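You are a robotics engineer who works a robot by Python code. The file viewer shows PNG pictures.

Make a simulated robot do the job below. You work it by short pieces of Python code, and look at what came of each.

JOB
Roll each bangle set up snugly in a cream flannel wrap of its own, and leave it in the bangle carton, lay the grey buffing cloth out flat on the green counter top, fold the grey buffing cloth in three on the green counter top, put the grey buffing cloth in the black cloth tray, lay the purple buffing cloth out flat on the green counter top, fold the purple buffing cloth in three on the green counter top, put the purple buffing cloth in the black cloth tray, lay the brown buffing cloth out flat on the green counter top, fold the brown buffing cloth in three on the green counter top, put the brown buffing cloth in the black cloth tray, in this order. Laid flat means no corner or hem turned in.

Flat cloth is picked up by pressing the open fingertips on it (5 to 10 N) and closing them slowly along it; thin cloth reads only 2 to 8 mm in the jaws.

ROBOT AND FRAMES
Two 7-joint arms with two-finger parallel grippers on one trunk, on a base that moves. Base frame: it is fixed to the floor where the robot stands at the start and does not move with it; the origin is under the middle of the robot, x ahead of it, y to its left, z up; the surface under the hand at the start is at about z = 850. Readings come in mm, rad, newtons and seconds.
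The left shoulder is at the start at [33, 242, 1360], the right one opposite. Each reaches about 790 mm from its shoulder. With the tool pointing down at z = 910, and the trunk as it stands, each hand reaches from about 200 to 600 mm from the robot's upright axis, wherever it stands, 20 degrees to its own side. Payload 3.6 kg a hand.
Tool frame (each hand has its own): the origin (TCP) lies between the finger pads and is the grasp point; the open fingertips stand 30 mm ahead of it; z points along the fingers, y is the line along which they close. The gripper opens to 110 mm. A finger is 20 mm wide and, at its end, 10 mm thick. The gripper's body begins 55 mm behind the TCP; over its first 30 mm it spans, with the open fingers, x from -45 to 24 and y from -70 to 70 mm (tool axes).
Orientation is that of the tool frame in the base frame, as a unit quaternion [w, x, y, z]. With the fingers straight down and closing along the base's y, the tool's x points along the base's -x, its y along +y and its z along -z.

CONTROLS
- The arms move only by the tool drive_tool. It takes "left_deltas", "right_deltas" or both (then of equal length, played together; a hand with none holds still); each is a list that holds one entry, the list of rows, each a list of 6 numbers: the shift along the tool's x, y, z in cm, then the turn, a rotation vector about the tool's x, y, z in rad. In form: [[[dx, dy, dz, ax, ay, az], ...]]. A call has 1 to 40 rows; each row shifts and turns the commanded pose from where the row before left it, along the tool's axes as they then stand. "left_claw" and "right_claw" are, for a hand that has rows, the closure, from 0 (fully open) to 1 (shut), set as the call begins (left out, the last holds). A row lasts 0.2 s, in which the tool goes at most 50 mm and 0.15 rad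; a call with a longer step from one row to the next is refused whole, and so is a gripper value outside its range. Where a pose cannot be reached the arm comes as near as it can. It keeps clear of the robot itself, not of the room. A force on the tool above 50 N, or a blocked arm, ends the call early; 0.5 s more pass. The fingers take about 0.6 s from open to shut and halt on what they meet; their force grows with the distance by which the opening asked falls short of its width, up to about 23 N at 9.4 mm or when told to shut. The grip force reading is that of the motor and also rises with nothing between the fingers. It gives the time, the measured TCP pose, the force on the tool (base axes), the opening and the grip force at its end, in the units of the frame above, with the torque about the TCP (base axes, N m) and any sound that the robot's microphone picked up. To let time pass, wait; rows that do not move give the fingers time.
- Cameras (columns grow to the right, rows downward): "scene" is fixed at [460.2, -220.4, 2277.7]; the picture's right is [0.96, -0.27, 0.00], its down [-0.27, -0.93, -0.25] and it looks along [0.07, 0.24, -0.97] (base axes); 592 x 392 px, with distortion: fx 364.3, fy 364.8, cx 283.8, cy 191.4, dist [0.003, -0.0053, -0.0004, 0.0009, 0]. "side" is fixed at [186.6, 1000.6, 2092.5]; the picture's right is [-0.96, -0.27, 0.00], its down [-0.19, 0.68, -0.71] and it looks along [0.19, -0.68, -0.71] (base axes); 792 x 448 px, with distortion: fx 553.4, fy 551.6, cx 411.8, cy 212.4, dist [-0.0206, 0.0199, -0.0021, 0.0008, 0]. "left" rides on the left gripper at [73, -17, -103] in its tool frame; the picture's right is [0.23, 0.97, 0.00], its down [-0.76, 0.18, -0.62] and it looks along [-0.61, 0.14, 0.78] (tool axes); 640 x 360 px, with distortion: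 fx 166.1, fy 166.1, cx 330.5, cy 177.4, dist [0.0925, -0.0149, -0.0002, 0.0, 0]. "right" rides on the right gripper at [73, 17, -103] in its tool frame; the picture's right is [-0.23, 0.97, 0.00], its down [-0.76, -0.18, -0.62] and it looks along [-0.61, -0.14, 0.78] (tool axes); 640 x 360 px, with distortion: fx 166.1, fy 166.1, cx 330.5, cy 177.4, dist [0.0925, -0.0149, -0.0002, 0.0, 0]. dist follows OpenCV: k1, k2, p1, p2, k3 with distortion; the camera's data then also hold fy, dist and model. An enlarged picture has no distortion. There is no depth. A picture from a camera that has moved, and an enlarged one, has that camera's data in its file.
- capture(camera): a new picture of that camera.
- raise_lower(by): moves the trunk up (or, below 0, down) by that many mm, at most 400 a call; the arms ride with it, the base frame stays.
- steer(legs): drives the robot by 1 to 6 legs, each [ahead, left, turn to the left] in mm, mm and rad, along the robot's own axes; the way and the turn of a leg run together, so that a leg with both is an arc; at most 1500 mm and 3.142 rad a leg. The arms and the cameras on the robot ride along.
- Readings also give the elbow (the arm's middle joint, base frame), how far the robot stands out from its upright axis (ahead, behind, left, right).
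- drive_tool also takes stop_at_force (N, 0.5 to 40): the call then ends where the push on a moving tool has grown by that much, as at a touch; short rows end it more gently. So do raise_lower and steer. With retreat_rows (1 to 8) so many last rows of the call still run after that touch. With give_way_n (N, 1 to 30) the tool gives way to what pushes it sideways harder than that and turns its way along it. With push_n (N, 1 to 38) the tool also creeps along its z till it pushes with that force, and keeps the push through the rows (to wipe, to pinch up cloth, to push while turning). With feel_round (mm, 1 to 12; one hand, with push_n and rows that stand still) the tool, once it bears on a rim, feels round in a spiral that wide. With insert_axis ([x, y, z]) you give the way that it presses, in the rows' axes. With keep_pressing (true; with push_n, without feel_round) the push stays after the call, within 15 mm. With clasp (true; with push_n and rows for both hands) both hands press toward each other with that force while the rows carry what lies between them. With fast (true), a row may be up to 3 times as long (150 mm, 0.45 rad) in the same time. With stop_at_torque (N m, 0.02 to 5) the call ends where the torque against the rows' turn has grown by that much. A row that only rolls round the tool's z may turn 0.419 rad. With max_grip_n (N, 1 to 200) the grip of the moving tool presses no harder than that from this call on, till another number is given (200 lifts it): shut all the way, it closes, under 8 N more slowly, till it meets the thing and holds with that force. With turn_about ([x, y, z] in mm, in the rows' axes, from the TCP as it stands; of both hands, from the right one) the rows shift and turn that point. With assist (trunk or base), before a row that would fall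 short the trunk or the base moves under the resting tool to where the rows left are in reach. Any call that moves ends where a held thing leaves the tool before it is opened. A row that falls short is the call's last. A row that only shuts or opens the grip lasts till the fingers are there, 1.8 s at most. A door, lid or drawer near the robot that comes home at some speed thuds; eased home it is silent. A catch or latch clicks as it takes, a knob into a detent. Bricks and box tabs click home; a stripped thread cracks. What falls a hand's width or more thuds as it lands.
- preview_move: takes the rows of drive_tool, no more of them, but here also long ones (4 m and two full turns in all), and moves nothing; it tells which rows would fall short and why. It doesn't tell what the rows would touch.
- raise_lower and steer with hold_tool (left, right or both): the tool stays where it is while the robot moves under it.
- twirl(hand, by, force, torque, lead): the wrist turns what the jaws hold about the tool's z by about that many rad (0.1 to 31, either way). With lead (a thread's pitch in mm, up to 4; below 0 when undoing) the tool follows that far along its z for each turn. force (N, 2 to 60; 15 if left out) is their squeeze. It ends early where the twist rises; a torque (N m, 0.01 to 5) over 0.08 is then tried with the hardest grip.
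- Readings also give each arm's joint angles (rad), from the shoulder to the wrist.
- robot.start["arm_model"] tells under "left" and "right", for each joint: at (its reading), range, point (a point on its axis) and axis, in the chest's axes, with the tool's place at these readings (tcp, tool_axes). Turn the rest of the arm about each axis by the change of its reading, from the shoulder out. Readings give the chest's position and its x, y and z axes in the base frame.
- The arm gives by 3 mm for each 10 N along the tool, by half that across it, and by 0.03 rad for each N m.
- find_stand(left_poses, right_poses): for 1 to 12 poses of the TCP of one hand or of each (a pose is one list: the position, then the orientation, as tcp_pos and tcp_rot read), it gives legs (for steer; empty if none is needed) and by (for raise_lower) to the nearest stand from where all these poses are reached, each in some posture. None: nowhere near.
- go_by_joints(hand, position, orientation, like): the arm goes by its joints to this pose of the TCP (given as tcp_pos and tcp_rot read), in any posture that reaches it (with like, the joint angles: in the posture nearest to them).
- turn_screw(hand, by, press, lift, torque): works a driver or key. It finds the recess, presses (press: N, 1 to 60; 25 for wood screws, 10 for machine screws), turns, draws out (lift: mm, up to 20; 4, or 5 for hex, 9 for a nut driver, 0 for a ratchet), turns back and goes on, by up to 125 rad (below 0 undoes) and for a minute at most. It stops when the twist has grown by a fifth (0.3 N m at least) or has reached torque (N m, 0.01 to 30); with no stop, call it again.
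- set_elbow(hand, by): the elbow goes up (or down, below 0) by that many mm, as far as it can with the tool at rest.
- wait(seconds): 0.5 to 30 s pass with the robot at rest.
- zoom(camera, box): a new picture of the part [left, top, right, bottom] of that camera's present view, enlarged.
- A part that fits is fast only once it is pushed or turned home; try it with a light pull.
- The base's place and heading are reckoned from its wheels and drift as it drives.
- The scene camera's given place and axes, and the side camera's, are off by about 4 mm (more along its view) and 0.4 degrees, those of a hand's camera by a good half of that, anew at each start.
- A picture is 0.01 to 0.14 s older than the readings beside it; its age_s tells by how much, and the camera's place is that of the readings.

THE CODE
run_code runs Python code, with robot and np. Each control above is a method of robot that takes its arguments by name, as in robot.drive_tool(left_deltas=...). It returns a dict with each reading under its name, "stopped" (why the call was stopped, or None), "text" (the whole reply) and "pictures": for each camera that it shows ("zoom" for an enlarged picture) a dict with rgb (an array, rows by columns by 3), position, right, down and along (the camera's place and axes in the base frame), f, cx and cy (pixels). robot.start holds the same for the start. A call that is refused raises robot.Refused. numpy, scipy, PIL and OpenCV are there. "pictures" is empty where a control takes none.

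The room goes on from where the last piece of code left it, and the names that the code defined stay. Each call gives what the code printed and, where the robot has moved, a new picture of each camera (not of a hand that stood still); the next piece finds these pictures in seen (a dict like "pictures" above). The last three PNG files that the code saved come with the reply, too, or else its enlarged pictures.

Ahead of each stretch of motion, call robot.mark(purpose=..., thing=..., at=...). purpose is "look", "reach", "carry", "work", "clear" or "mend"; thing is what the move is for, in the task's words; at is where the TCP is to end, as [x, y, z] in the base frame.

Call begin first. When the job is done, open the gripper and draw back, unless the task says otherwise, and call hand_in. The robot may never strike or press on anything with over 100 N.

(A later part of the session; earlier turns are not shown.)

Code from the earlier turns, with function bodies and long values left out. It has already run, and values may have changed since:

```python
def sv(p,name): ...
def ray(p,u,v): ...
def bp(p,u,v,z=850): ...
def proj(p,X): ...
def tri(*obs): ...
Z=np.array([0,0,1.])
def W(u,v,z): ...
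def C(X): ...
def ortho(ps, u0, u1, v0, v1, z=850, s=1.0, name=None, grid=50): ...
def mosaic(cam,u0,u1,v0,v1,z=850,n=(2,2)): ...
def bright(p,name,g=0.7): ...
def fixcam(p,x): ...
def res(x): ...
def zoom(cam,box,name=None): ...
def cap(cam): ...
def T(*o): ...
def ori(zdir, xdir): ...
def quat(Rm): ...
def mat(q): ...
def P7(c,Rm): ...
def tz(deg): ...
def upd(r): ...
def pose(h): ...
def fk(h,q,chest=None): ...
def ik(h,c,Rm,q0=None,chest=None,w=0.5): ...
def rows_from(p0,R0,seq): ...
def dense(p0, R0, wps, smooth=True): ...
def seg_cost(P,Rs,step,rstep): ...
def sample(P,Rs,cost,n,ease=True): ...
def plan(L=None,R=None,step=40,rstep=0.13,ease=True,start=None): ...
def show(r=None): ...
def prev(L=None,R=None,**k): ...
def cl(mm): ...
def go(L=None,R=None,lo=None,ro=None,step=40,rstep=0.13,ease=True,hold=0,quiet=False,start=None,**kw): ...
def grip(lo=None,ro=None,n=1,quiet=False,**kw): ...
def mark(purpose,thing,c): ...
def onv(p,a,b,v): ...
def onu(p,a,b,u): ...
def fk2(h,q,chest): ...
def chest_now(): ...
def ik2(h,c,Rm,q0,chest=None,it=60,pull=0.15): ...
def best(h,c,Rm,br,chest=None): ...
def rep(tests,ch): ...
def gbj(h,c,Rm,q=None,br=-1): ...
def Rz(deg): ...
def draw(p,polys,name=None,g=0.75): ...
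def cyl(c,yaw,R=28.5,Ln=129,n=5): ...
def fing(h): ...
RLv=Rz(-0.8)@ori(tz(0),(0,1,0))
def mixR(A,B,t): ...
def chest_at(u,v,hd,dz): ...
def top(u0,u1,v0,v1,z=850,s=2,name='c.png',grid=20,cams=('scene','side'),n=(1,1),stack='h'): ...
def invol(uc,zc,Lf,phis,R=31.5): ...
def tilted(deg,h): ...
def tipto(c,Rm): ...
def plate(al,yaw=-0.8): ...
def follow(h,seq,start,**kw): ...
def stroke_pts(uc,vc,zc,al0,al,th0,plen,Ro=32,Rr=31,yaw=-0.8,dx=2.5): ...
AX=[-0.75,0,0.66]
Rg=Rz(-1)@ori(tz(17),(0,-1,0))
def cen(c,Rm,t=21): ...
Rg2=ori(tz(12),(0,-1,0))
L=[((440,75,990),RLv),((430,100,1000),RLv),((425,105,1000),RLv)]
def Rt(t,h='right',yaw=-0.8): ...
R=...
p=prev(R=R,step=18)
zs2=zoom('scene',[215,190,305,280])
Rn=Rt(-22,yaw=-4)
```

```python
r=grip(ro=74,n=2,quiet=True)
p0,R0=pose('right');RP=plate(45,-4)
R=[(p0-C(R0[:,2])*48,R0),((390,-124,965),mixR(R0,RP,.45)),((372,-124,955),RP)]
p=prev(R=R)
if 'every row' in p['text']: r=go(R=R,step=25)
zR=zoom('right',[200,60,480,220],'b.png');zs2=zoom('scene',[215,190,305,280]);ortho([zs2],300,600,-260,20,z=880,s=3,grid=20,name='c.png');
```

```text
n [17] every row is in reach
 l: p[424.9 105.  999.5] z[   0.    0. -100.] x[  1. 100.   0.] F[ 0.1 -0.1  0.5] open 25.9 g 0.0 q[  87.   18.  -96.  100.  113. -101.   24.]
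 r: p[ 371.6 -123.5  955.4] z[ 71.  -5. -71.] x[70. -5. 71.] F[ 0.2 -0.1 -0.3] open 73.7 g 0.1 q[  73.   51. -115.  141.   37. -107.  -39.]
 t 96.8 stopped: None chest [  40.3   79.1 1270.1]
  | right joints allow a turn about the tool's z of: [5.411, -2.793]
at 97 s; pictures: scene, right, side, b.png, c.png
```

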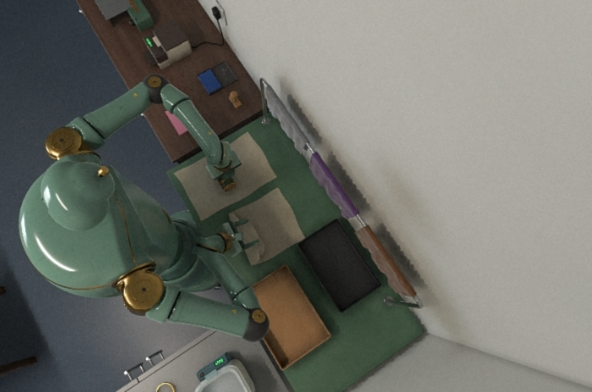

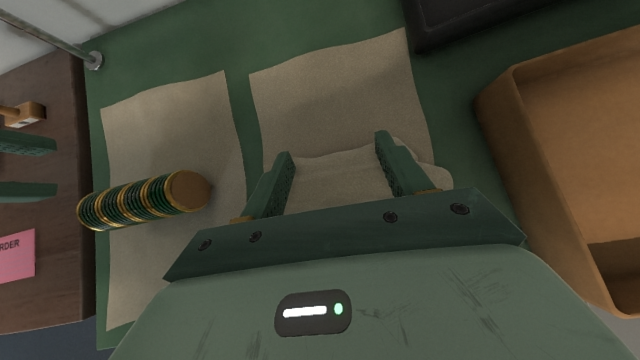

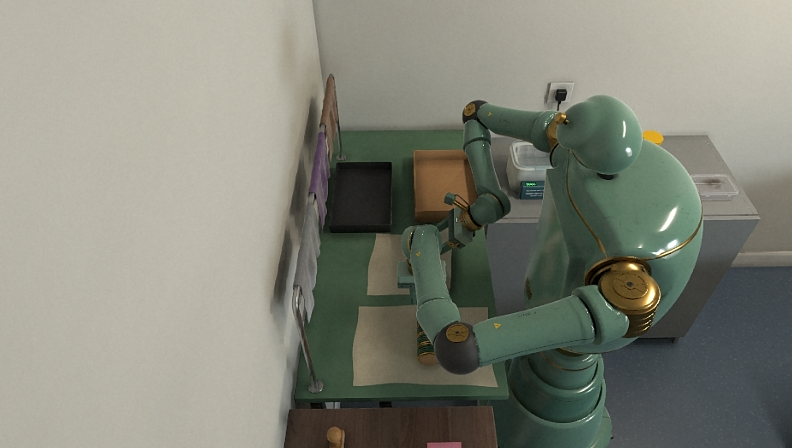

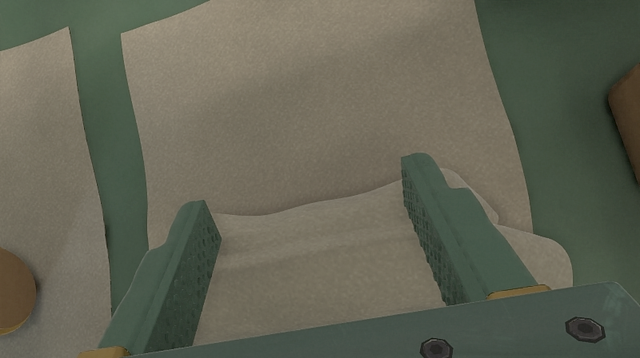

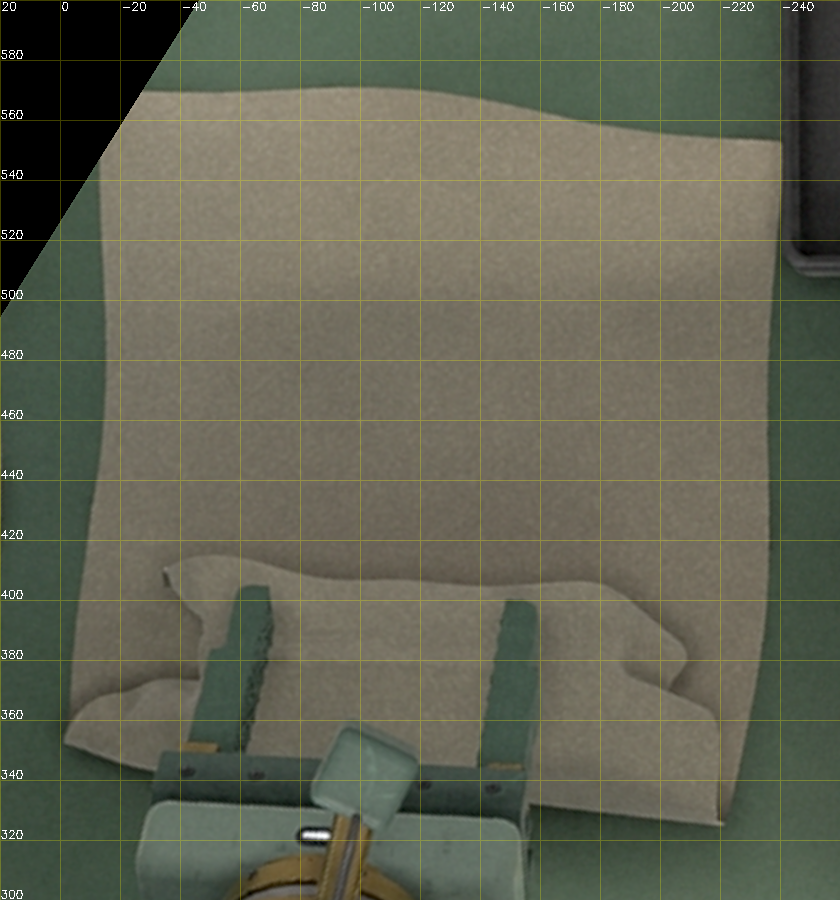

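```python
def touch(h,SP,push=3,n=7,op=70,via=None,ax=None):
    wp=(via or [])+[(SP[0][0]+[0,0,9],SP[0][1]),(SP[0][0]+[0,0,1],SP[0][1])]
    k='L' if h=='left' else 'R';o='lo' if h=='left' else 'ro'
    r=go(**{k:wp,o:op},step=14,quiet=True)
    r=grip(**{o:op},n=n,push_n=push,insert_axis=ax or AX)
    print('offset',pose(h)[0]-SP[0][0]);return r
SP=stroke_pts(363.5,-125,877,46,43,18,10,yaw=-4,dx=2.5)
print(len(SP),SP[0][0],SP[-1][0])
p=prev(R=[(SP[0][0]+[0,0,9],SP[0][1])]+SP[::3])
if 'every row' in p['text']:
    mark('work','red bangle set in its wrap',SP[-1][0])
    touch('right',SP)
    r=follow('right',SP[1:],SP[0],push_n=3,insert_axis=AX);print('offset',pose('right')[0]-SP[-1][0])
zR=zoom('right',[200,60,480,220],'b.png');zs2=zoom('scene',[215,190,305,280]);ortho([zs2],300,600,-260,20,z=880,s=3,grid=20,name='c.png');
```

```text
10 [ 360.8 -124.8  934.9] [ 402.  -127.7  920.3]
n [2] every row is in reach
 l: p[424.8 105.  999.4] z[  -0.    0. -100.] x[  1. 100.   0.] F[ 0.  -0.2  0.6] open 25.9 g 0.1 q[  87.   18.  -96.  100.  113. -101.   24.]
 r: p[ 360.5 -125.3  936. ] z[ 69.  -5. -72.] x[72. -5. 69.] F[ 0.2 -0.4  2.4] open 69.7 g 0.5 q[  70.   51. -116.  140.   35. -107.  -37.]
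 t 99.7 stopped: None chest [  40.3   79.2 1270.1]
  | right joints allow a turn about the tool's z of: [5.411, -2.793]
offset [-0.3 -0.5  1.1]
 l: p[424.9 105.  999.5] z[   0.    0. -100.] x[  1. 100.   0.] F[ 0.1 -0.1  0.6] open 25.9 g 0.0 q[  87.   18.  -96.  100.  113. -101.   24.]
 r: p[ 401.8 -128.2  920.7] z[ 73.  -5. -68.] x[68. -5. 73.] F[ 0.   0.1 -0.3] open 69.7 g 0.1 q[  71.   49. -116.  131.   29.  -98.  -41.]
 t 102.0 stopped: None chest [  40.3   79.2 1270.1]
  | right joints allow a turn about the tool's z of: [5.585, -2.618]
offset [-0.2 -0.5  0.4]
at 102 s; pictures: scene, right, side, b.png, c.png
```

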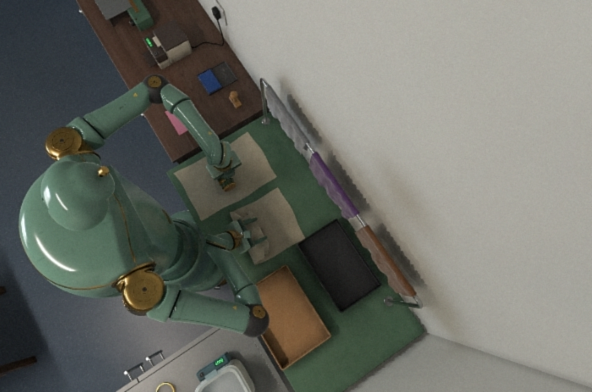

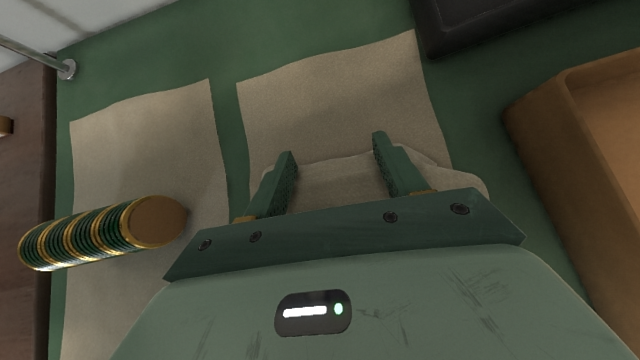

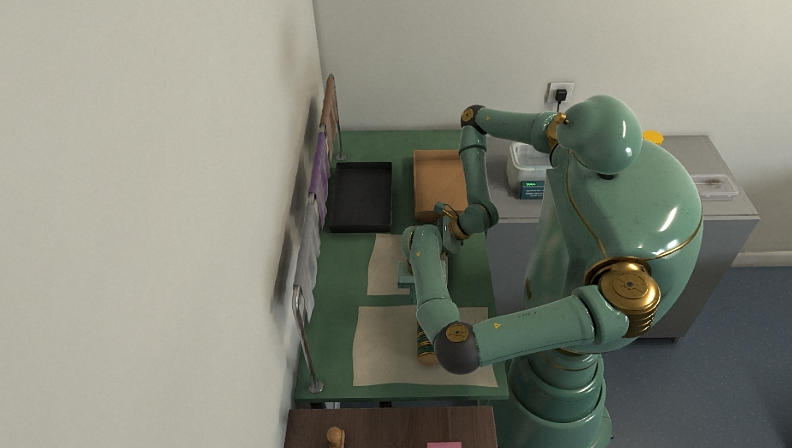

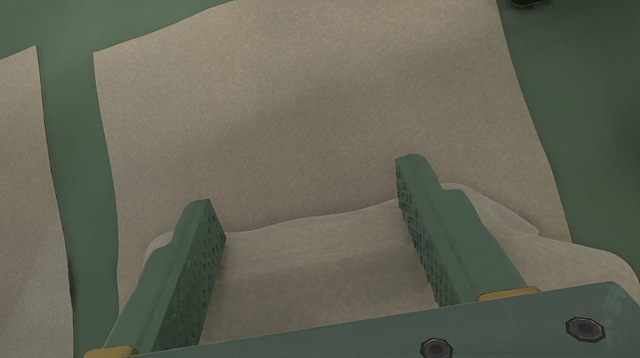

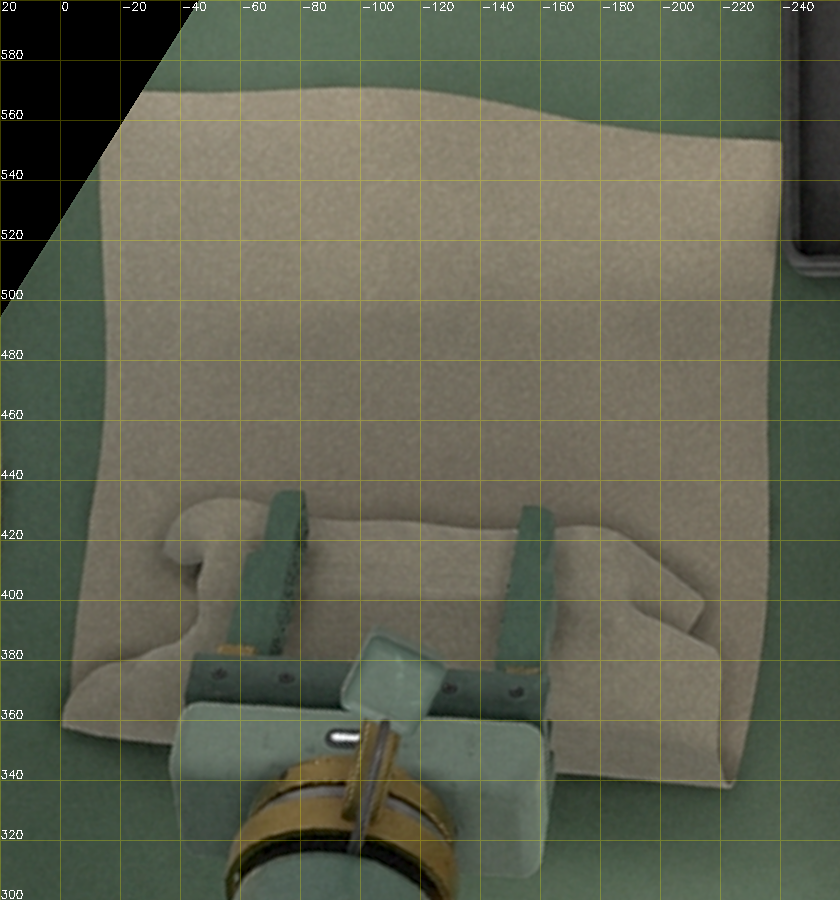

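```python
def plate_run(h,al,yaw,length,dx=2.0,al1=None,Ro=32,Rr=31):
    # continue rolling from the present contact, plate on the roll
    p0,_=pose(h);ya=np.radians(yaw);e=np.array([np.cos(ya),np.sin(ya),0]);a=np.radians(al)
    d=e*(1+np.cos(a))-Z*np.sin(a);Rm=plate(al,yaw)
    return [(p0+d*x,Rm) for x in np.linspace(0,length,int(round(length/dx))+1)]
r=grip(ro=70,n=8,push_n=5.5,insert_axis=AX)
S2=plate_run('right',43,-4,20)
r=follow('right',S2[1:],S2[0],push_n=5.5,insert_axis=AX);print('offset',pose('right')[0]-S2[-1][0])
zR=zoom('right',[200,60,480,220],'b.png');zs2=zoom('scene',[215,190,305,280]);ortho([zs2],300,600,-260,20,z=880,s=3,grid=20,name='c.png');
```

```text
l: p[424.9 105.  999.5] z[  -0.    0. -100.] x[  1. 100.   0.] F[ 0.2 -0.2  0.7] open 25.9 g 0.0 q[  87.   18.  -96.  100.  113. -101.   24.]
 r: p[ 401.1 -128.4  908. ] z[ 73.  -5. -68.] x[68. -5. 73.] F[0.9 0.  1.3] open 69.7 g 0.1 q[  70.   49. -117.  129.   27.  -97.  -40.]
 t 104.1 stopped: None chest [  40.3   79.2 1270.2]
  | right joints allow a turn about the tool's z of: [5.585, -2.618]
 l: p[424.9 105.  999.4] z[  -0.    0. -100.] x[  1. 100.   0.] F[ 0.2 -0.2  0.6] open 25.9 g 0.0 q[  87.   18.  -96.  100.  113. -101.   24.]
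 r: p[ 436.  -130.4  891.9] z[ 73.  -5. -68.] x[68. -5. 73.] F[ 0.4 -0.1  1.2] open 69.7 g 0.1 q[  71.   46. -117.  121.   26.  -89.  -43.]
 t 106.9 stopped: None chest [  40.3   79.2 1270.1]
  | right joints allow a turn about the tool's z of: [5.585, -2.618]
offset [ 0.4  0.4 -2.5]
at 107 s; pictures: scene, right, side, b.png, c.png
```

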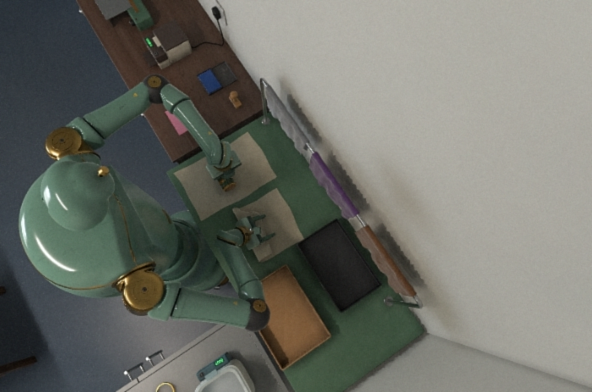

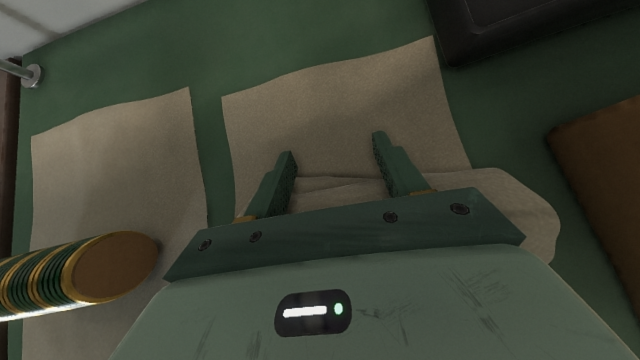

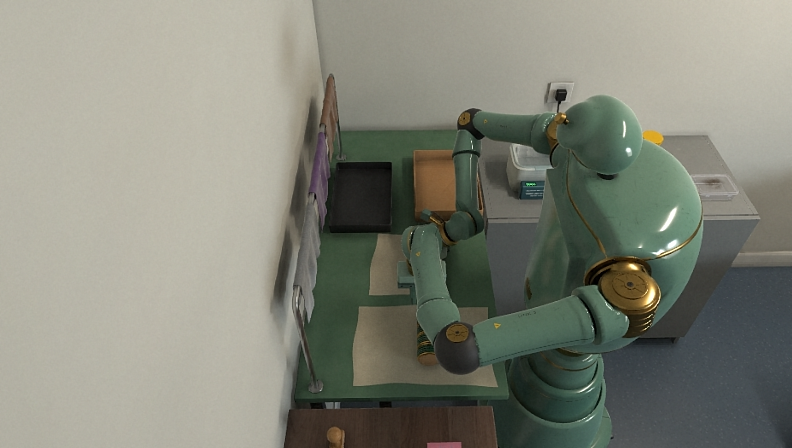

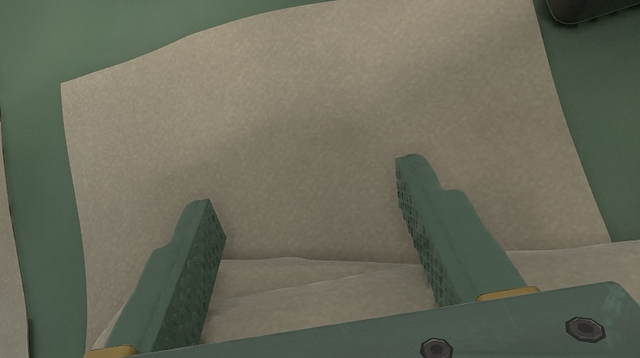

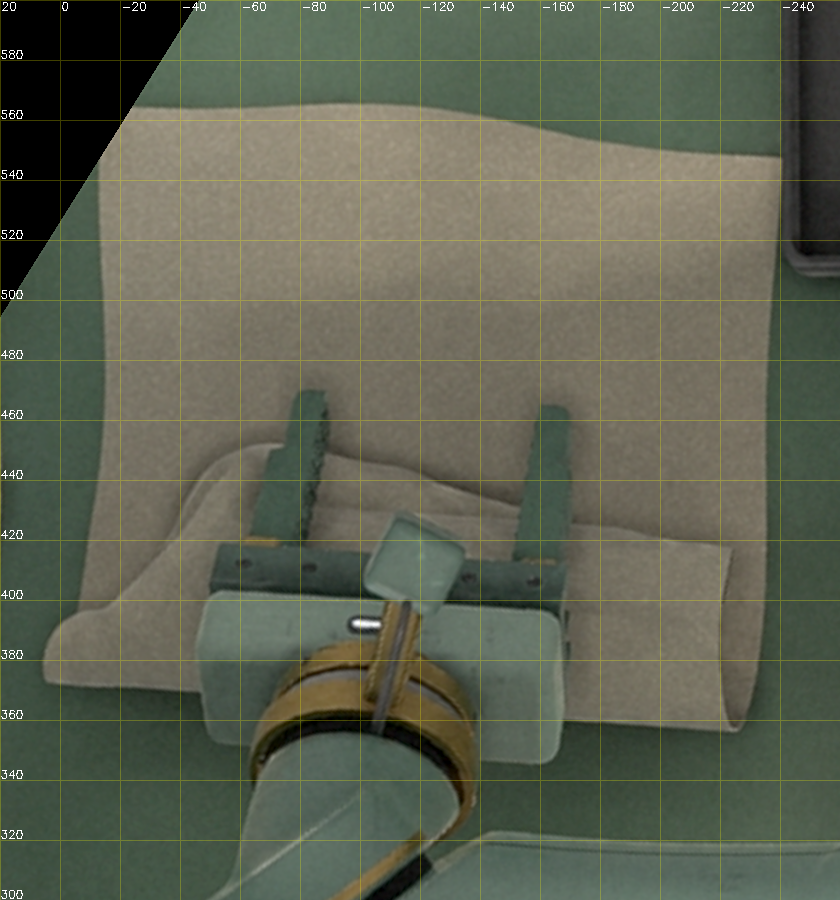

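```python
def rollpos(h,al,zc=877,Ro=32):
    p,_=pose(h);a=np.radians(al)
    uc=(p[0]*np.sin(a)+p[2]*np.cos(a)-Ro-10-zc*np.cos(a))/np.sin(a)
    return uc,(uc-p[0])*np.cos(a)+(p[2]-zc)*np.sin(a)
SP=stroke_pts(391,-128,877,34,34,12,30,yaw=-4,dx=2.5)
p0,R0=pose('right');nn=C(R0[:,0])
R=[(p0+nn*4,R0),(p0+nn*13+[-6,0,6],R0),(SP[0][0]+[6,0,13],SP[0][1]),(SP[0][0]+[2,0,9],SP[0][1])]
p=prev(R=R+SP[::3])
if 'every row' in p['text']: r=go(R=R,step=14)
zR=zoom('right',[200,60,480,220],'b.png');zs2=zoom('scene',[215,190,305,280]);ortho([zs2],300,600,-260,20,z=880,s=3,grid=20,name='c.png');
```

```text
n [6] every row is in reach
 l: p[424.9 105.  999.4] z[   0.    0. -100.] x[  1. 100.   0.] F[ 0.2 -0.3  0.6] open 25.9 g 0.0 q[  87.   18.  -96.  100.  113. -101.   24.]
 r: p[ 381.9 -127.9  941.2] z[ 82.  -6. -56.] x[56. -4. 83.] F[ 0.1 -0.1 -0.4] open 69.7 g 0.1 q[  65.   51. -115.  136.   21. -109.  -36.]
 t 108.9 stopped: None chest [  40.4   79.1 1270.1]
  | right joints allow a turn about the tool's z of: [5.585, -2.793]
at 109 s; pictures: scene, right, side, b.png, c.png
```

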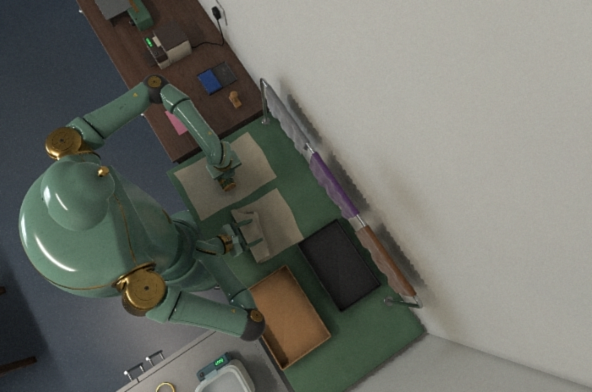

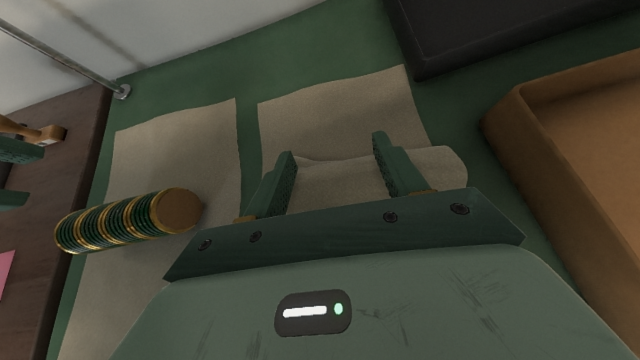

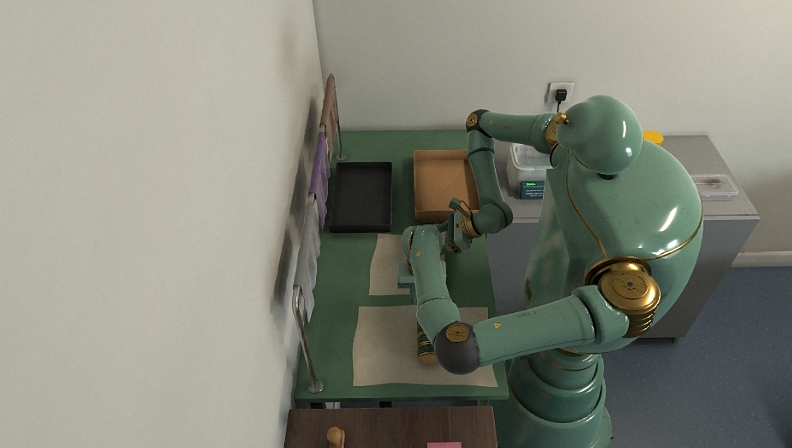

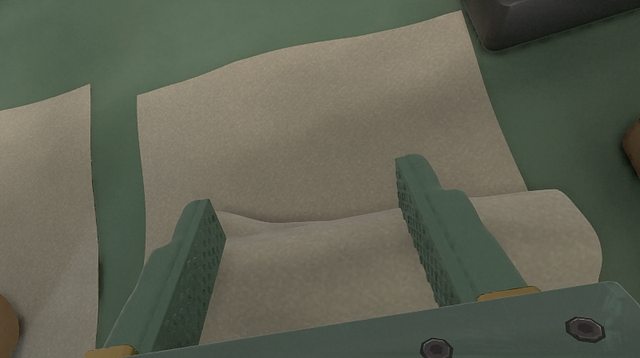

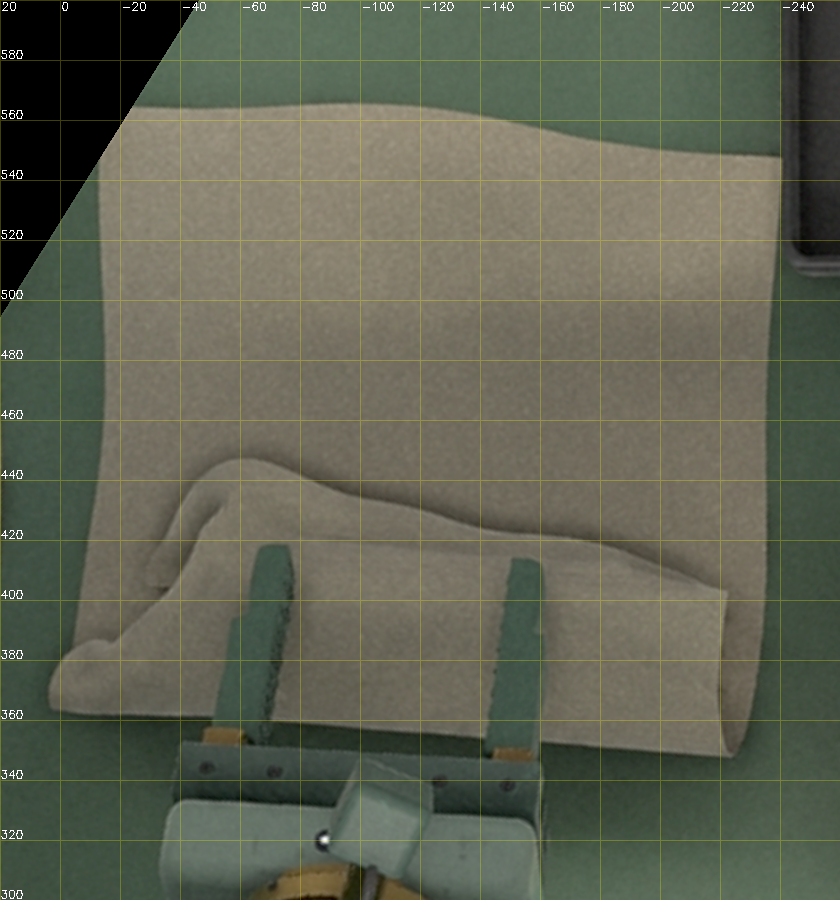

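```python
AXP=[-0.95,0,0.31]
SP=stroke_pts(382.5,-128,877,39,33,7,18,yaw=-4,dx=2.2)
p=prev(R=[(SP[0][0]+[0,0,9],SP[0][1])]+SP[::3])
if 'every row' in p['text']:
    touch('right',SP,push=5,n=8,ax=[-0.66,0,0.75])
    r=follow('right',SP[1:],SP[0],push_n=5,insert_axis=AXP);print('offset',pose('right')[0]-SP[-1][0],rollpos('right',33))
zR=zoom('right',[200,60,480,220],'b.png');zs2=zoom('scene',[215,190,305,280]);ortho([zs2],300,600,-260,20,z=880,s=3,grid=20,name='c.png');
```

```text
n [4] every row is in reach
 l: p[424.5 105.2 999.6] z[  -0.    0. -100.] x[  1. 100.   0.] F[0.3 0.1 0.5] open 25.9 g 0.2 q[  87.   17.  -96.  100.  113. -101.   24.]
 r: p[ 371.7 -126.7  933.7] z[ 78.  -6. -62.] x[62. -4. 78.] F[-0.2 -0.4  5.7] open 69.7 g 0.4 q[  65.   50. -116.  136.   25. -109.  -36.]
 t 111.8 stopped: None chest [  39.8   79.4 1271.2]
  | right joints allow a turn about the tool's z of: [5.585, -2.793]
offset [ 1.1  0.5 -0.8]
 l: p[424.8 105.  999.6] z[   0.    0. -100.] x[  1. 100.   0.] F[ 0.3 -0.1  0.5] open 25.9 g 0.0 q[  87.   17.  -96.  100.  113. -101.   24.]
 r: p[ 428.1 -130.6  911.5] z[ 84.  -6. -54.] x[54. -4. 84.] F[ 0.  -0.2  0.6] open 69.7 g 0.0 q[  67.   47. -116.  124.   17.  -98.  -37.]
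 t 115.2 stopped: None chest [  40.3   79.3 1271.1]
  | right joints allow a turn about the tool's z of: [5.585, -2.793]
offset [-0.4  0.7 -6.4] (np.float64(404.1073747467535), np.float64(-1.3296216524175328))
at 115 s; pictures: scene, right, side, b.png, c.png
```

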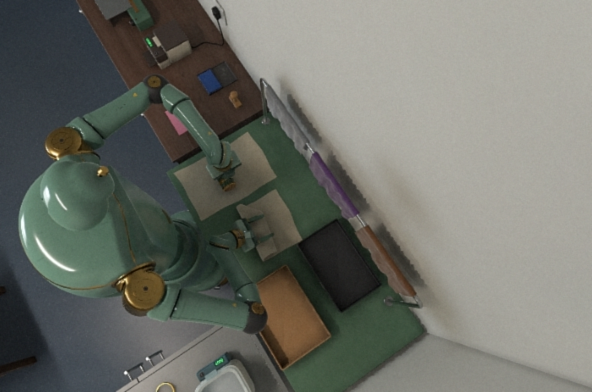

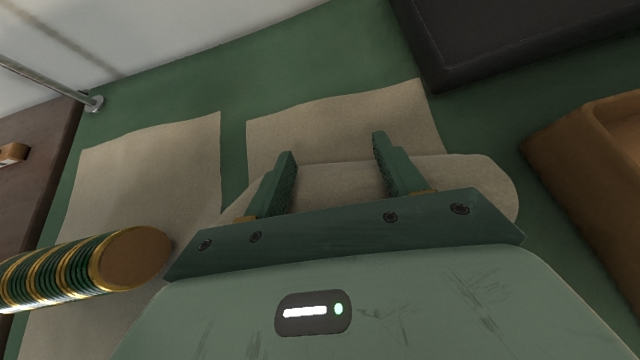

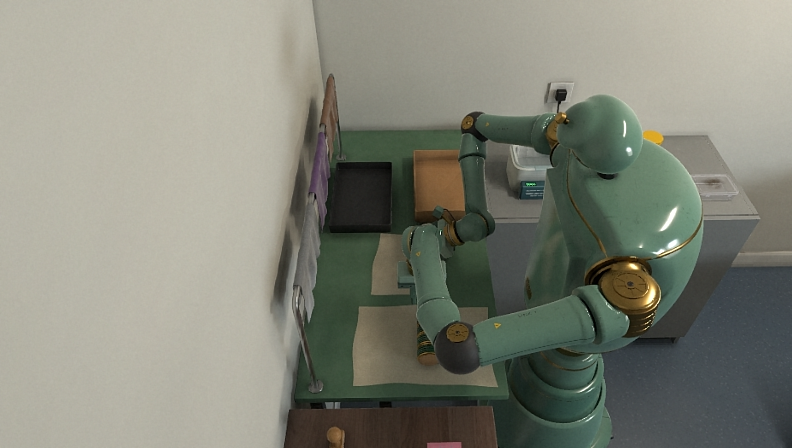

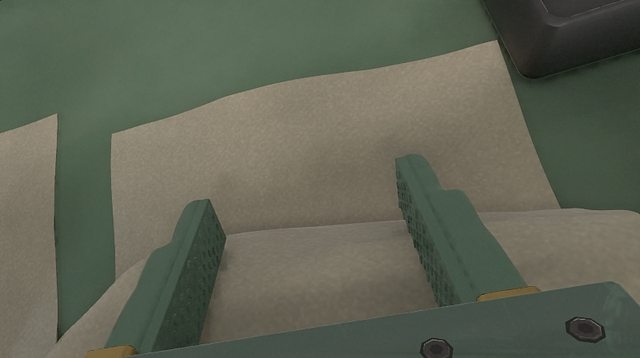

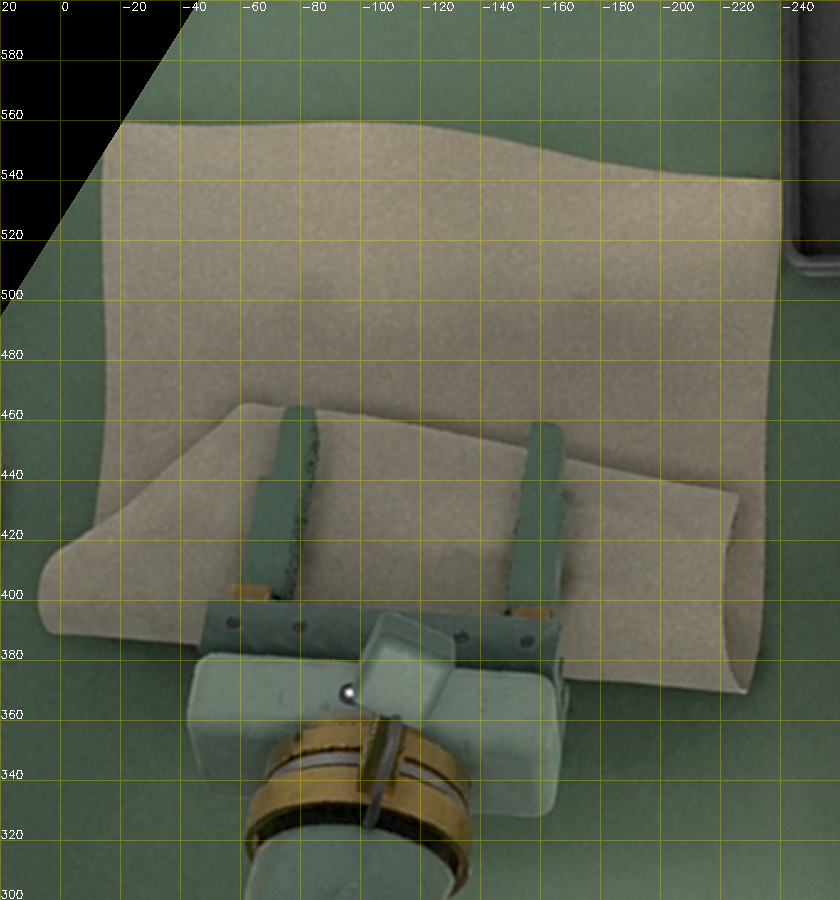

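```python
def plate_from(uc,vc,zc,zf0,al0,al1,plen,yaw,dx=2.0,Ro=32,Rr=31):
    ya=np.radians(yaw);e=np.array([np.cos(ya),np.sin(ya),0]);o=[];c0=np.array([uc,vc,zc],float)
    rot=Rr*np.radians(al1-al0);length=plen+rot
    for t in np.linspace(0,1,int(round(length/dx))+1):
        k=t**2;a_=al0+(al1-al0)*k;a=np.radians(a_);x=plen*t+rot*k
        n=e*np.sin(a)+Z*np.cos(a);f=e*np.cos(a)-Z*np.sin(a)
        o.append((c0+e*x+(Ro+10)*n-(zf0-plen*t)*f,plate(a_,yaw)))
    return o
uc,zf=rollpos('right',33)
S2=plate_from(uc,-129,877,zf,33,47,21,-4,dx=1.8)
print(S2[0][0],pose('right')[0],S2[-1][0],len(S2))
r=follow('right',S2[1:],S2[0],push_n=5,insert_axis=[-1,0,0]);print('offset',pose('right')[0]-S2[-1][0],rollpos('right',47))
zR=zoom('right',[200,60,480,220],'b.png');zs2=zoom('scene',[215,190,305,280]);ortho([zs2],300,600,-260,20,z=880,s=3,grid=20,name='c.png');zL=zoom('left',[230,110,400,220],'a.png')
```

```text
[ 428.  -130.7  911.5] [ 428.1 -130.6  911.5] [ 478.4 -134.2  889.3] 17
 l: p[424.4 105.1 999.5] z[  -0.    0. -100.] x[  1. 100.   0.] F[0.5 0.2 0.5] open 25.9 g 0.0 q[  87.   17.  -96.  100.  113. -101.   24.]
 r: p[ 472.5 -133.5  884.3] z[ 67.  -5. -74.] x[74. -6. 68.] F[-1.2 -0.4  9.5] open 69.5 g 0.0 q[  75.   44. -116.  113.   32.  -78.  -51.]
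 t 119.0 stopped: None chest [  39.8   79.4 1271.1]
  | right joints allow a turn about the tool's z of: [5.585, -2.443]
offset [-5.9  0.7 -5. ] (np.float64(421.88281044443085), np.float64(-29.18414315176205))
at 119 s; pictures: scene, right, side, b.png, c.png, a.png
```

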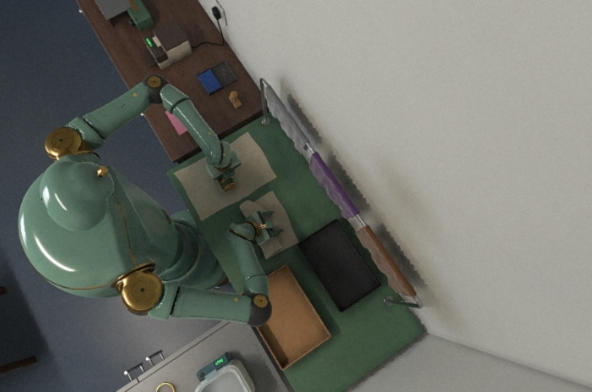

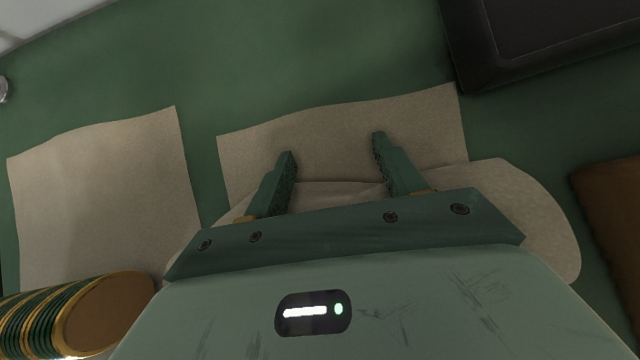

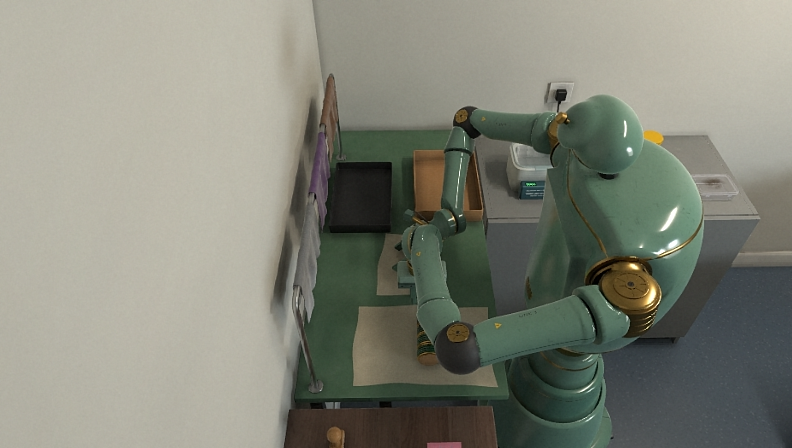

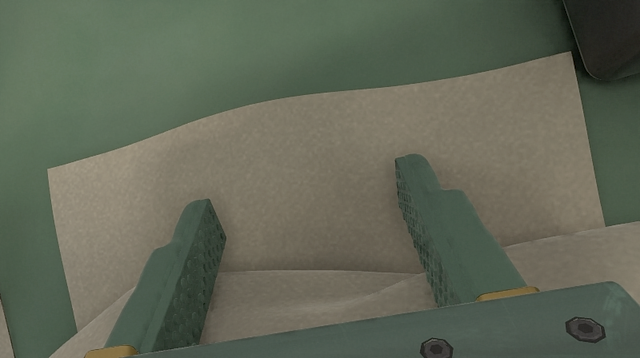

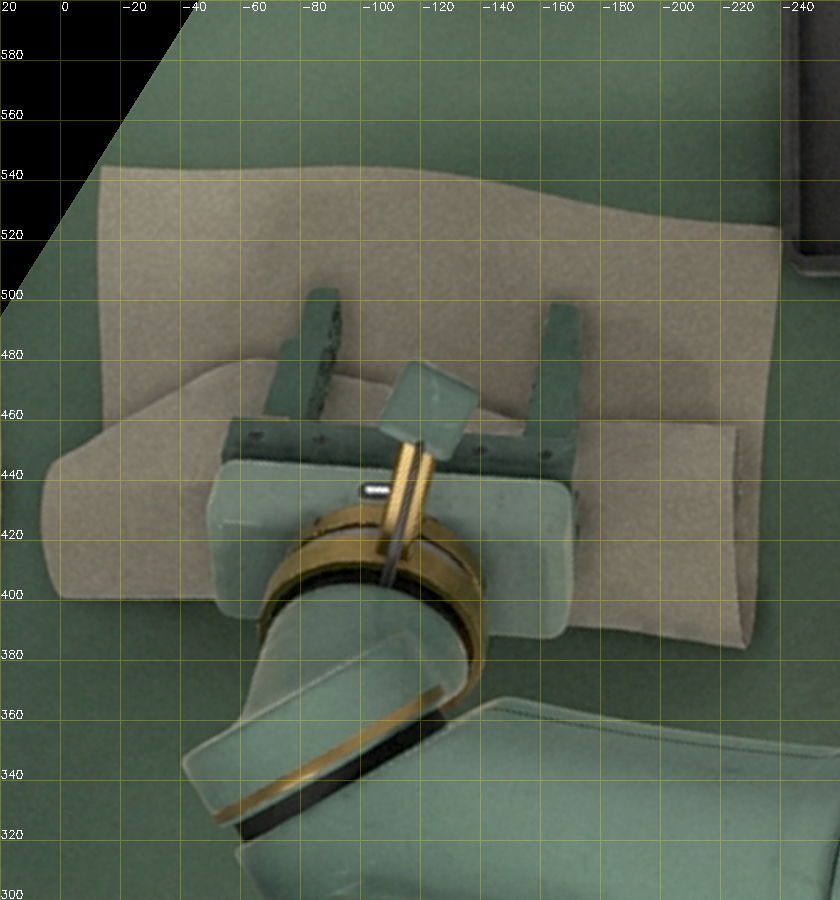

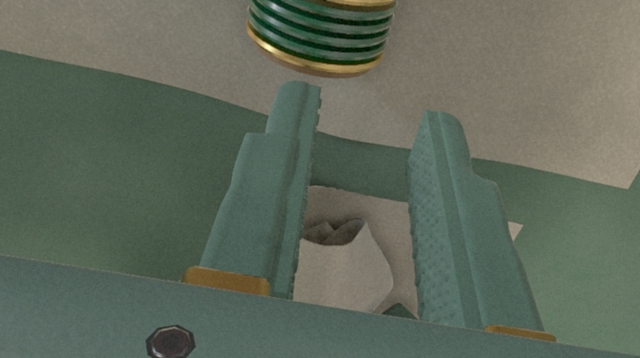

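```python
p0,R0=pose('right');nn=C(R0[:,0])
up=np.array([0.15,0,1.])
r=go(R=[(p0+up*8,R0)],step=1.6,ease=False,quiet=True)
SP=stroke_pts(423,-131,878,34,32,10,30,yaw=-4,dx=2.5)
R=[(p0+[0,0,22],mixR(R0,SP[0][1],.3)),(SP[0][0]+[12,0,14],SP[0][1]),(SP[0][0]+[2,0,12],SP[0][1])]
r=go(R=R,step=16)
zR=zoom('right',[200,60,480,220],'b.png');zs2=zoom('scene',[215,190,305,280]);ortho([zs2],300,600,-260,20,z=880,s=3,grid=20,name='c.png');zL=zoom('left',[230,110,400,220],'a.png')
```

```text
l: p[424.9 105.  999.5] z[   0.    0. -100.] x[  1. 100.   0.] F[0.5 0.2 0.4] open 25.9 g 0.0 q[  87.   17.  -96.  100.  113. -101.   24.]
 r: p[ 411.8 -130.5  945.5] z[ 83.  -6. -56.] x[56. -4. 83.] F[ 0.  -0.3 -0.3] open 69.7 g 0.0 q[  68.   50. -114.  132.   22. -103.  -39.]
 t 122.4 stopped: None chest [  40.3   79.  1271.1]
  | right joints allow a turn about the tool's z of: [5.585, -2.793]
at 122 s; pictures: scene, right, side, b.png, c.png, a.png
```

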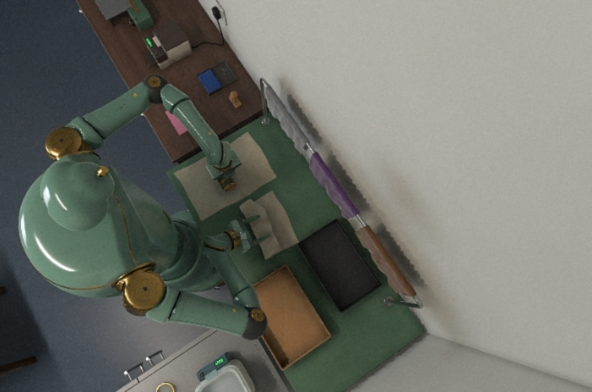

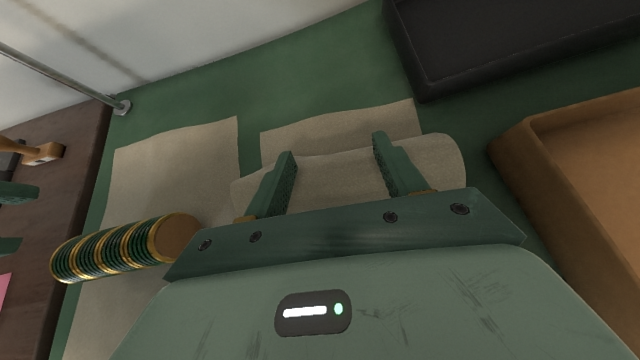

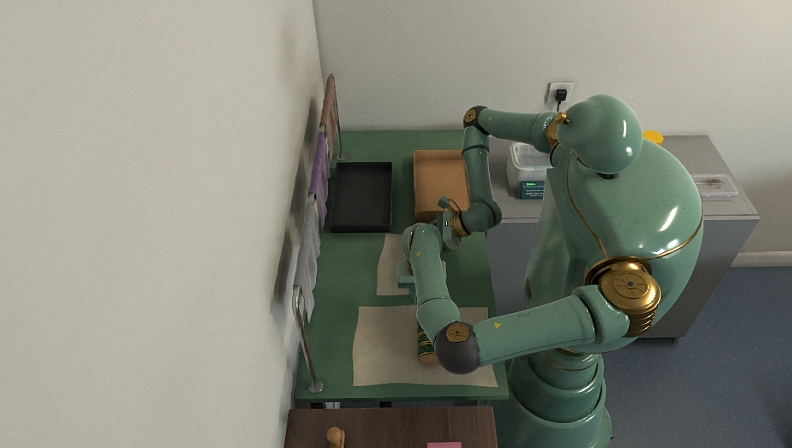

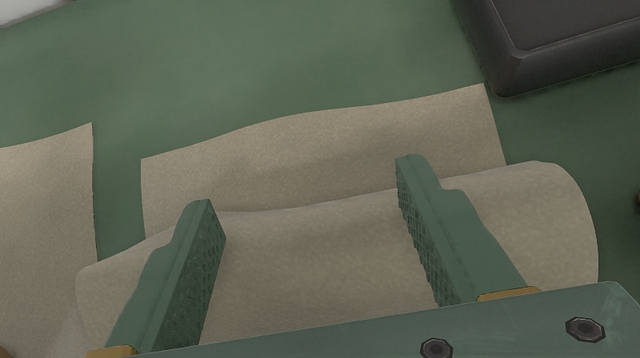

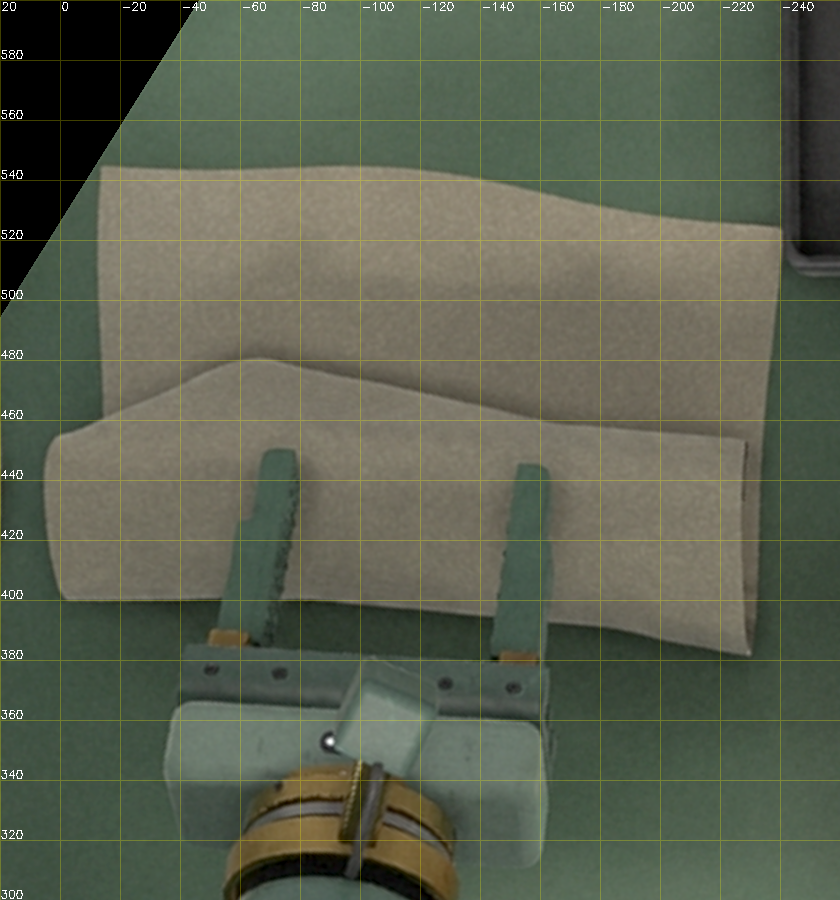

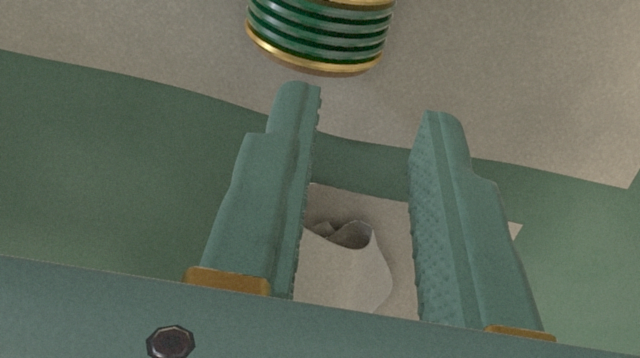

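```python
def full_stroke(uc,vc,zc,al0,al,al1,th0,plen,yaw,dx=2.2):
    A=stroke_pts(uc,vc,zc,al0,al,th0,0.0001,yaw=yaw,dx=dx)
    piv=31*np.radians(al-th0);ya=np.radians(yaw)
    B=plate_from(uc+piv*np.cos(ya),vc+piv*np.sin(ya),zc,28.5,al,al1,plen,yaw,dx=dx)
    return A[:-1]+B
SP=full_stroke(425,-129,878,34,32,40,11,38,-4)
print(len(SP))
p=prev(R=[(SP[0][0]+[0,0,9],SP[0][1])]+SP[::3])
if 'every row' in p['text']:
    mark('work','red bangle set in its wrap',SP[-1][0])
    touch('right',SP,push=5,n=7,op=84,ax=[-0.83,0,0.56])
    r=follow('right',SP[1:],SP[0],push_n=5,insert_axis=[-1,0,0]);print('offset',pose('right')[0]-SP[-1][0],rollpos('right',40,878))
zR=zoom('right',[200,60,480,220],'b.png');zs2=zoom('scene',[215,190,305,280]);ortho([zs2],300,600,-260,20,z=880,s=3,grid=20,name='c.png');zL=zoom('left',[230,110,400,220],'a.png')
```

```text
25
n [4] every row is in reach
 l: p[424.6 105.  999.5] z[  -0.    0. -100.] x[  1. 100.   0.] F[ 0.5 -0.   0.4] open 25.9 g 0.0 q[  87.   17.  -96.  100.  113. -101.   24.]
 r: p[ 413.4 -127.5  932.4] z[ 83.  -6. -55.] x[55. -3. 83.] F[ 0.4 -1.2  5.3] open 83.9 g 0.1 q[  67.   48. -116.  130.   20. -103.  -37.]
 t 125.0 stopped: None chest [  40.    79.2 1271.2]
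  | right joints allow a turn about the tool's z of: [5.585, -2.793]
offset [ 0.3  0.7 -1.2]
 l: p[424.4 105.  999.6] z[  -0.    0. -100.] x[  1. 100.   0.] F[0.3 0.  0.5] open 25.9 g 0.1 q[  87.   17.  -96.  100.  113. -101.   24.]
 r: p[ 503.8 -133.3  890.7] z[ 76.  -5. -64.] x[64. -4. 76.] F[ 0.1 -1.4  6.8] open 83.6 g 0.1 q[  74.   43. -116.  109.   25.  -77.  -49.]
 t 130.3 stopped: None chest [  39.7   79.2 1271.1]
  | right joints allow a turn about the tool's z of: [5.585, -2.618]
offset [ -9.    1.8 -13.4] (np.float64(453.5615331889154), np.float64(-30.2959582878294))
at 130 s; pictures: scene, right, side, b.png, c.png, a.png
```

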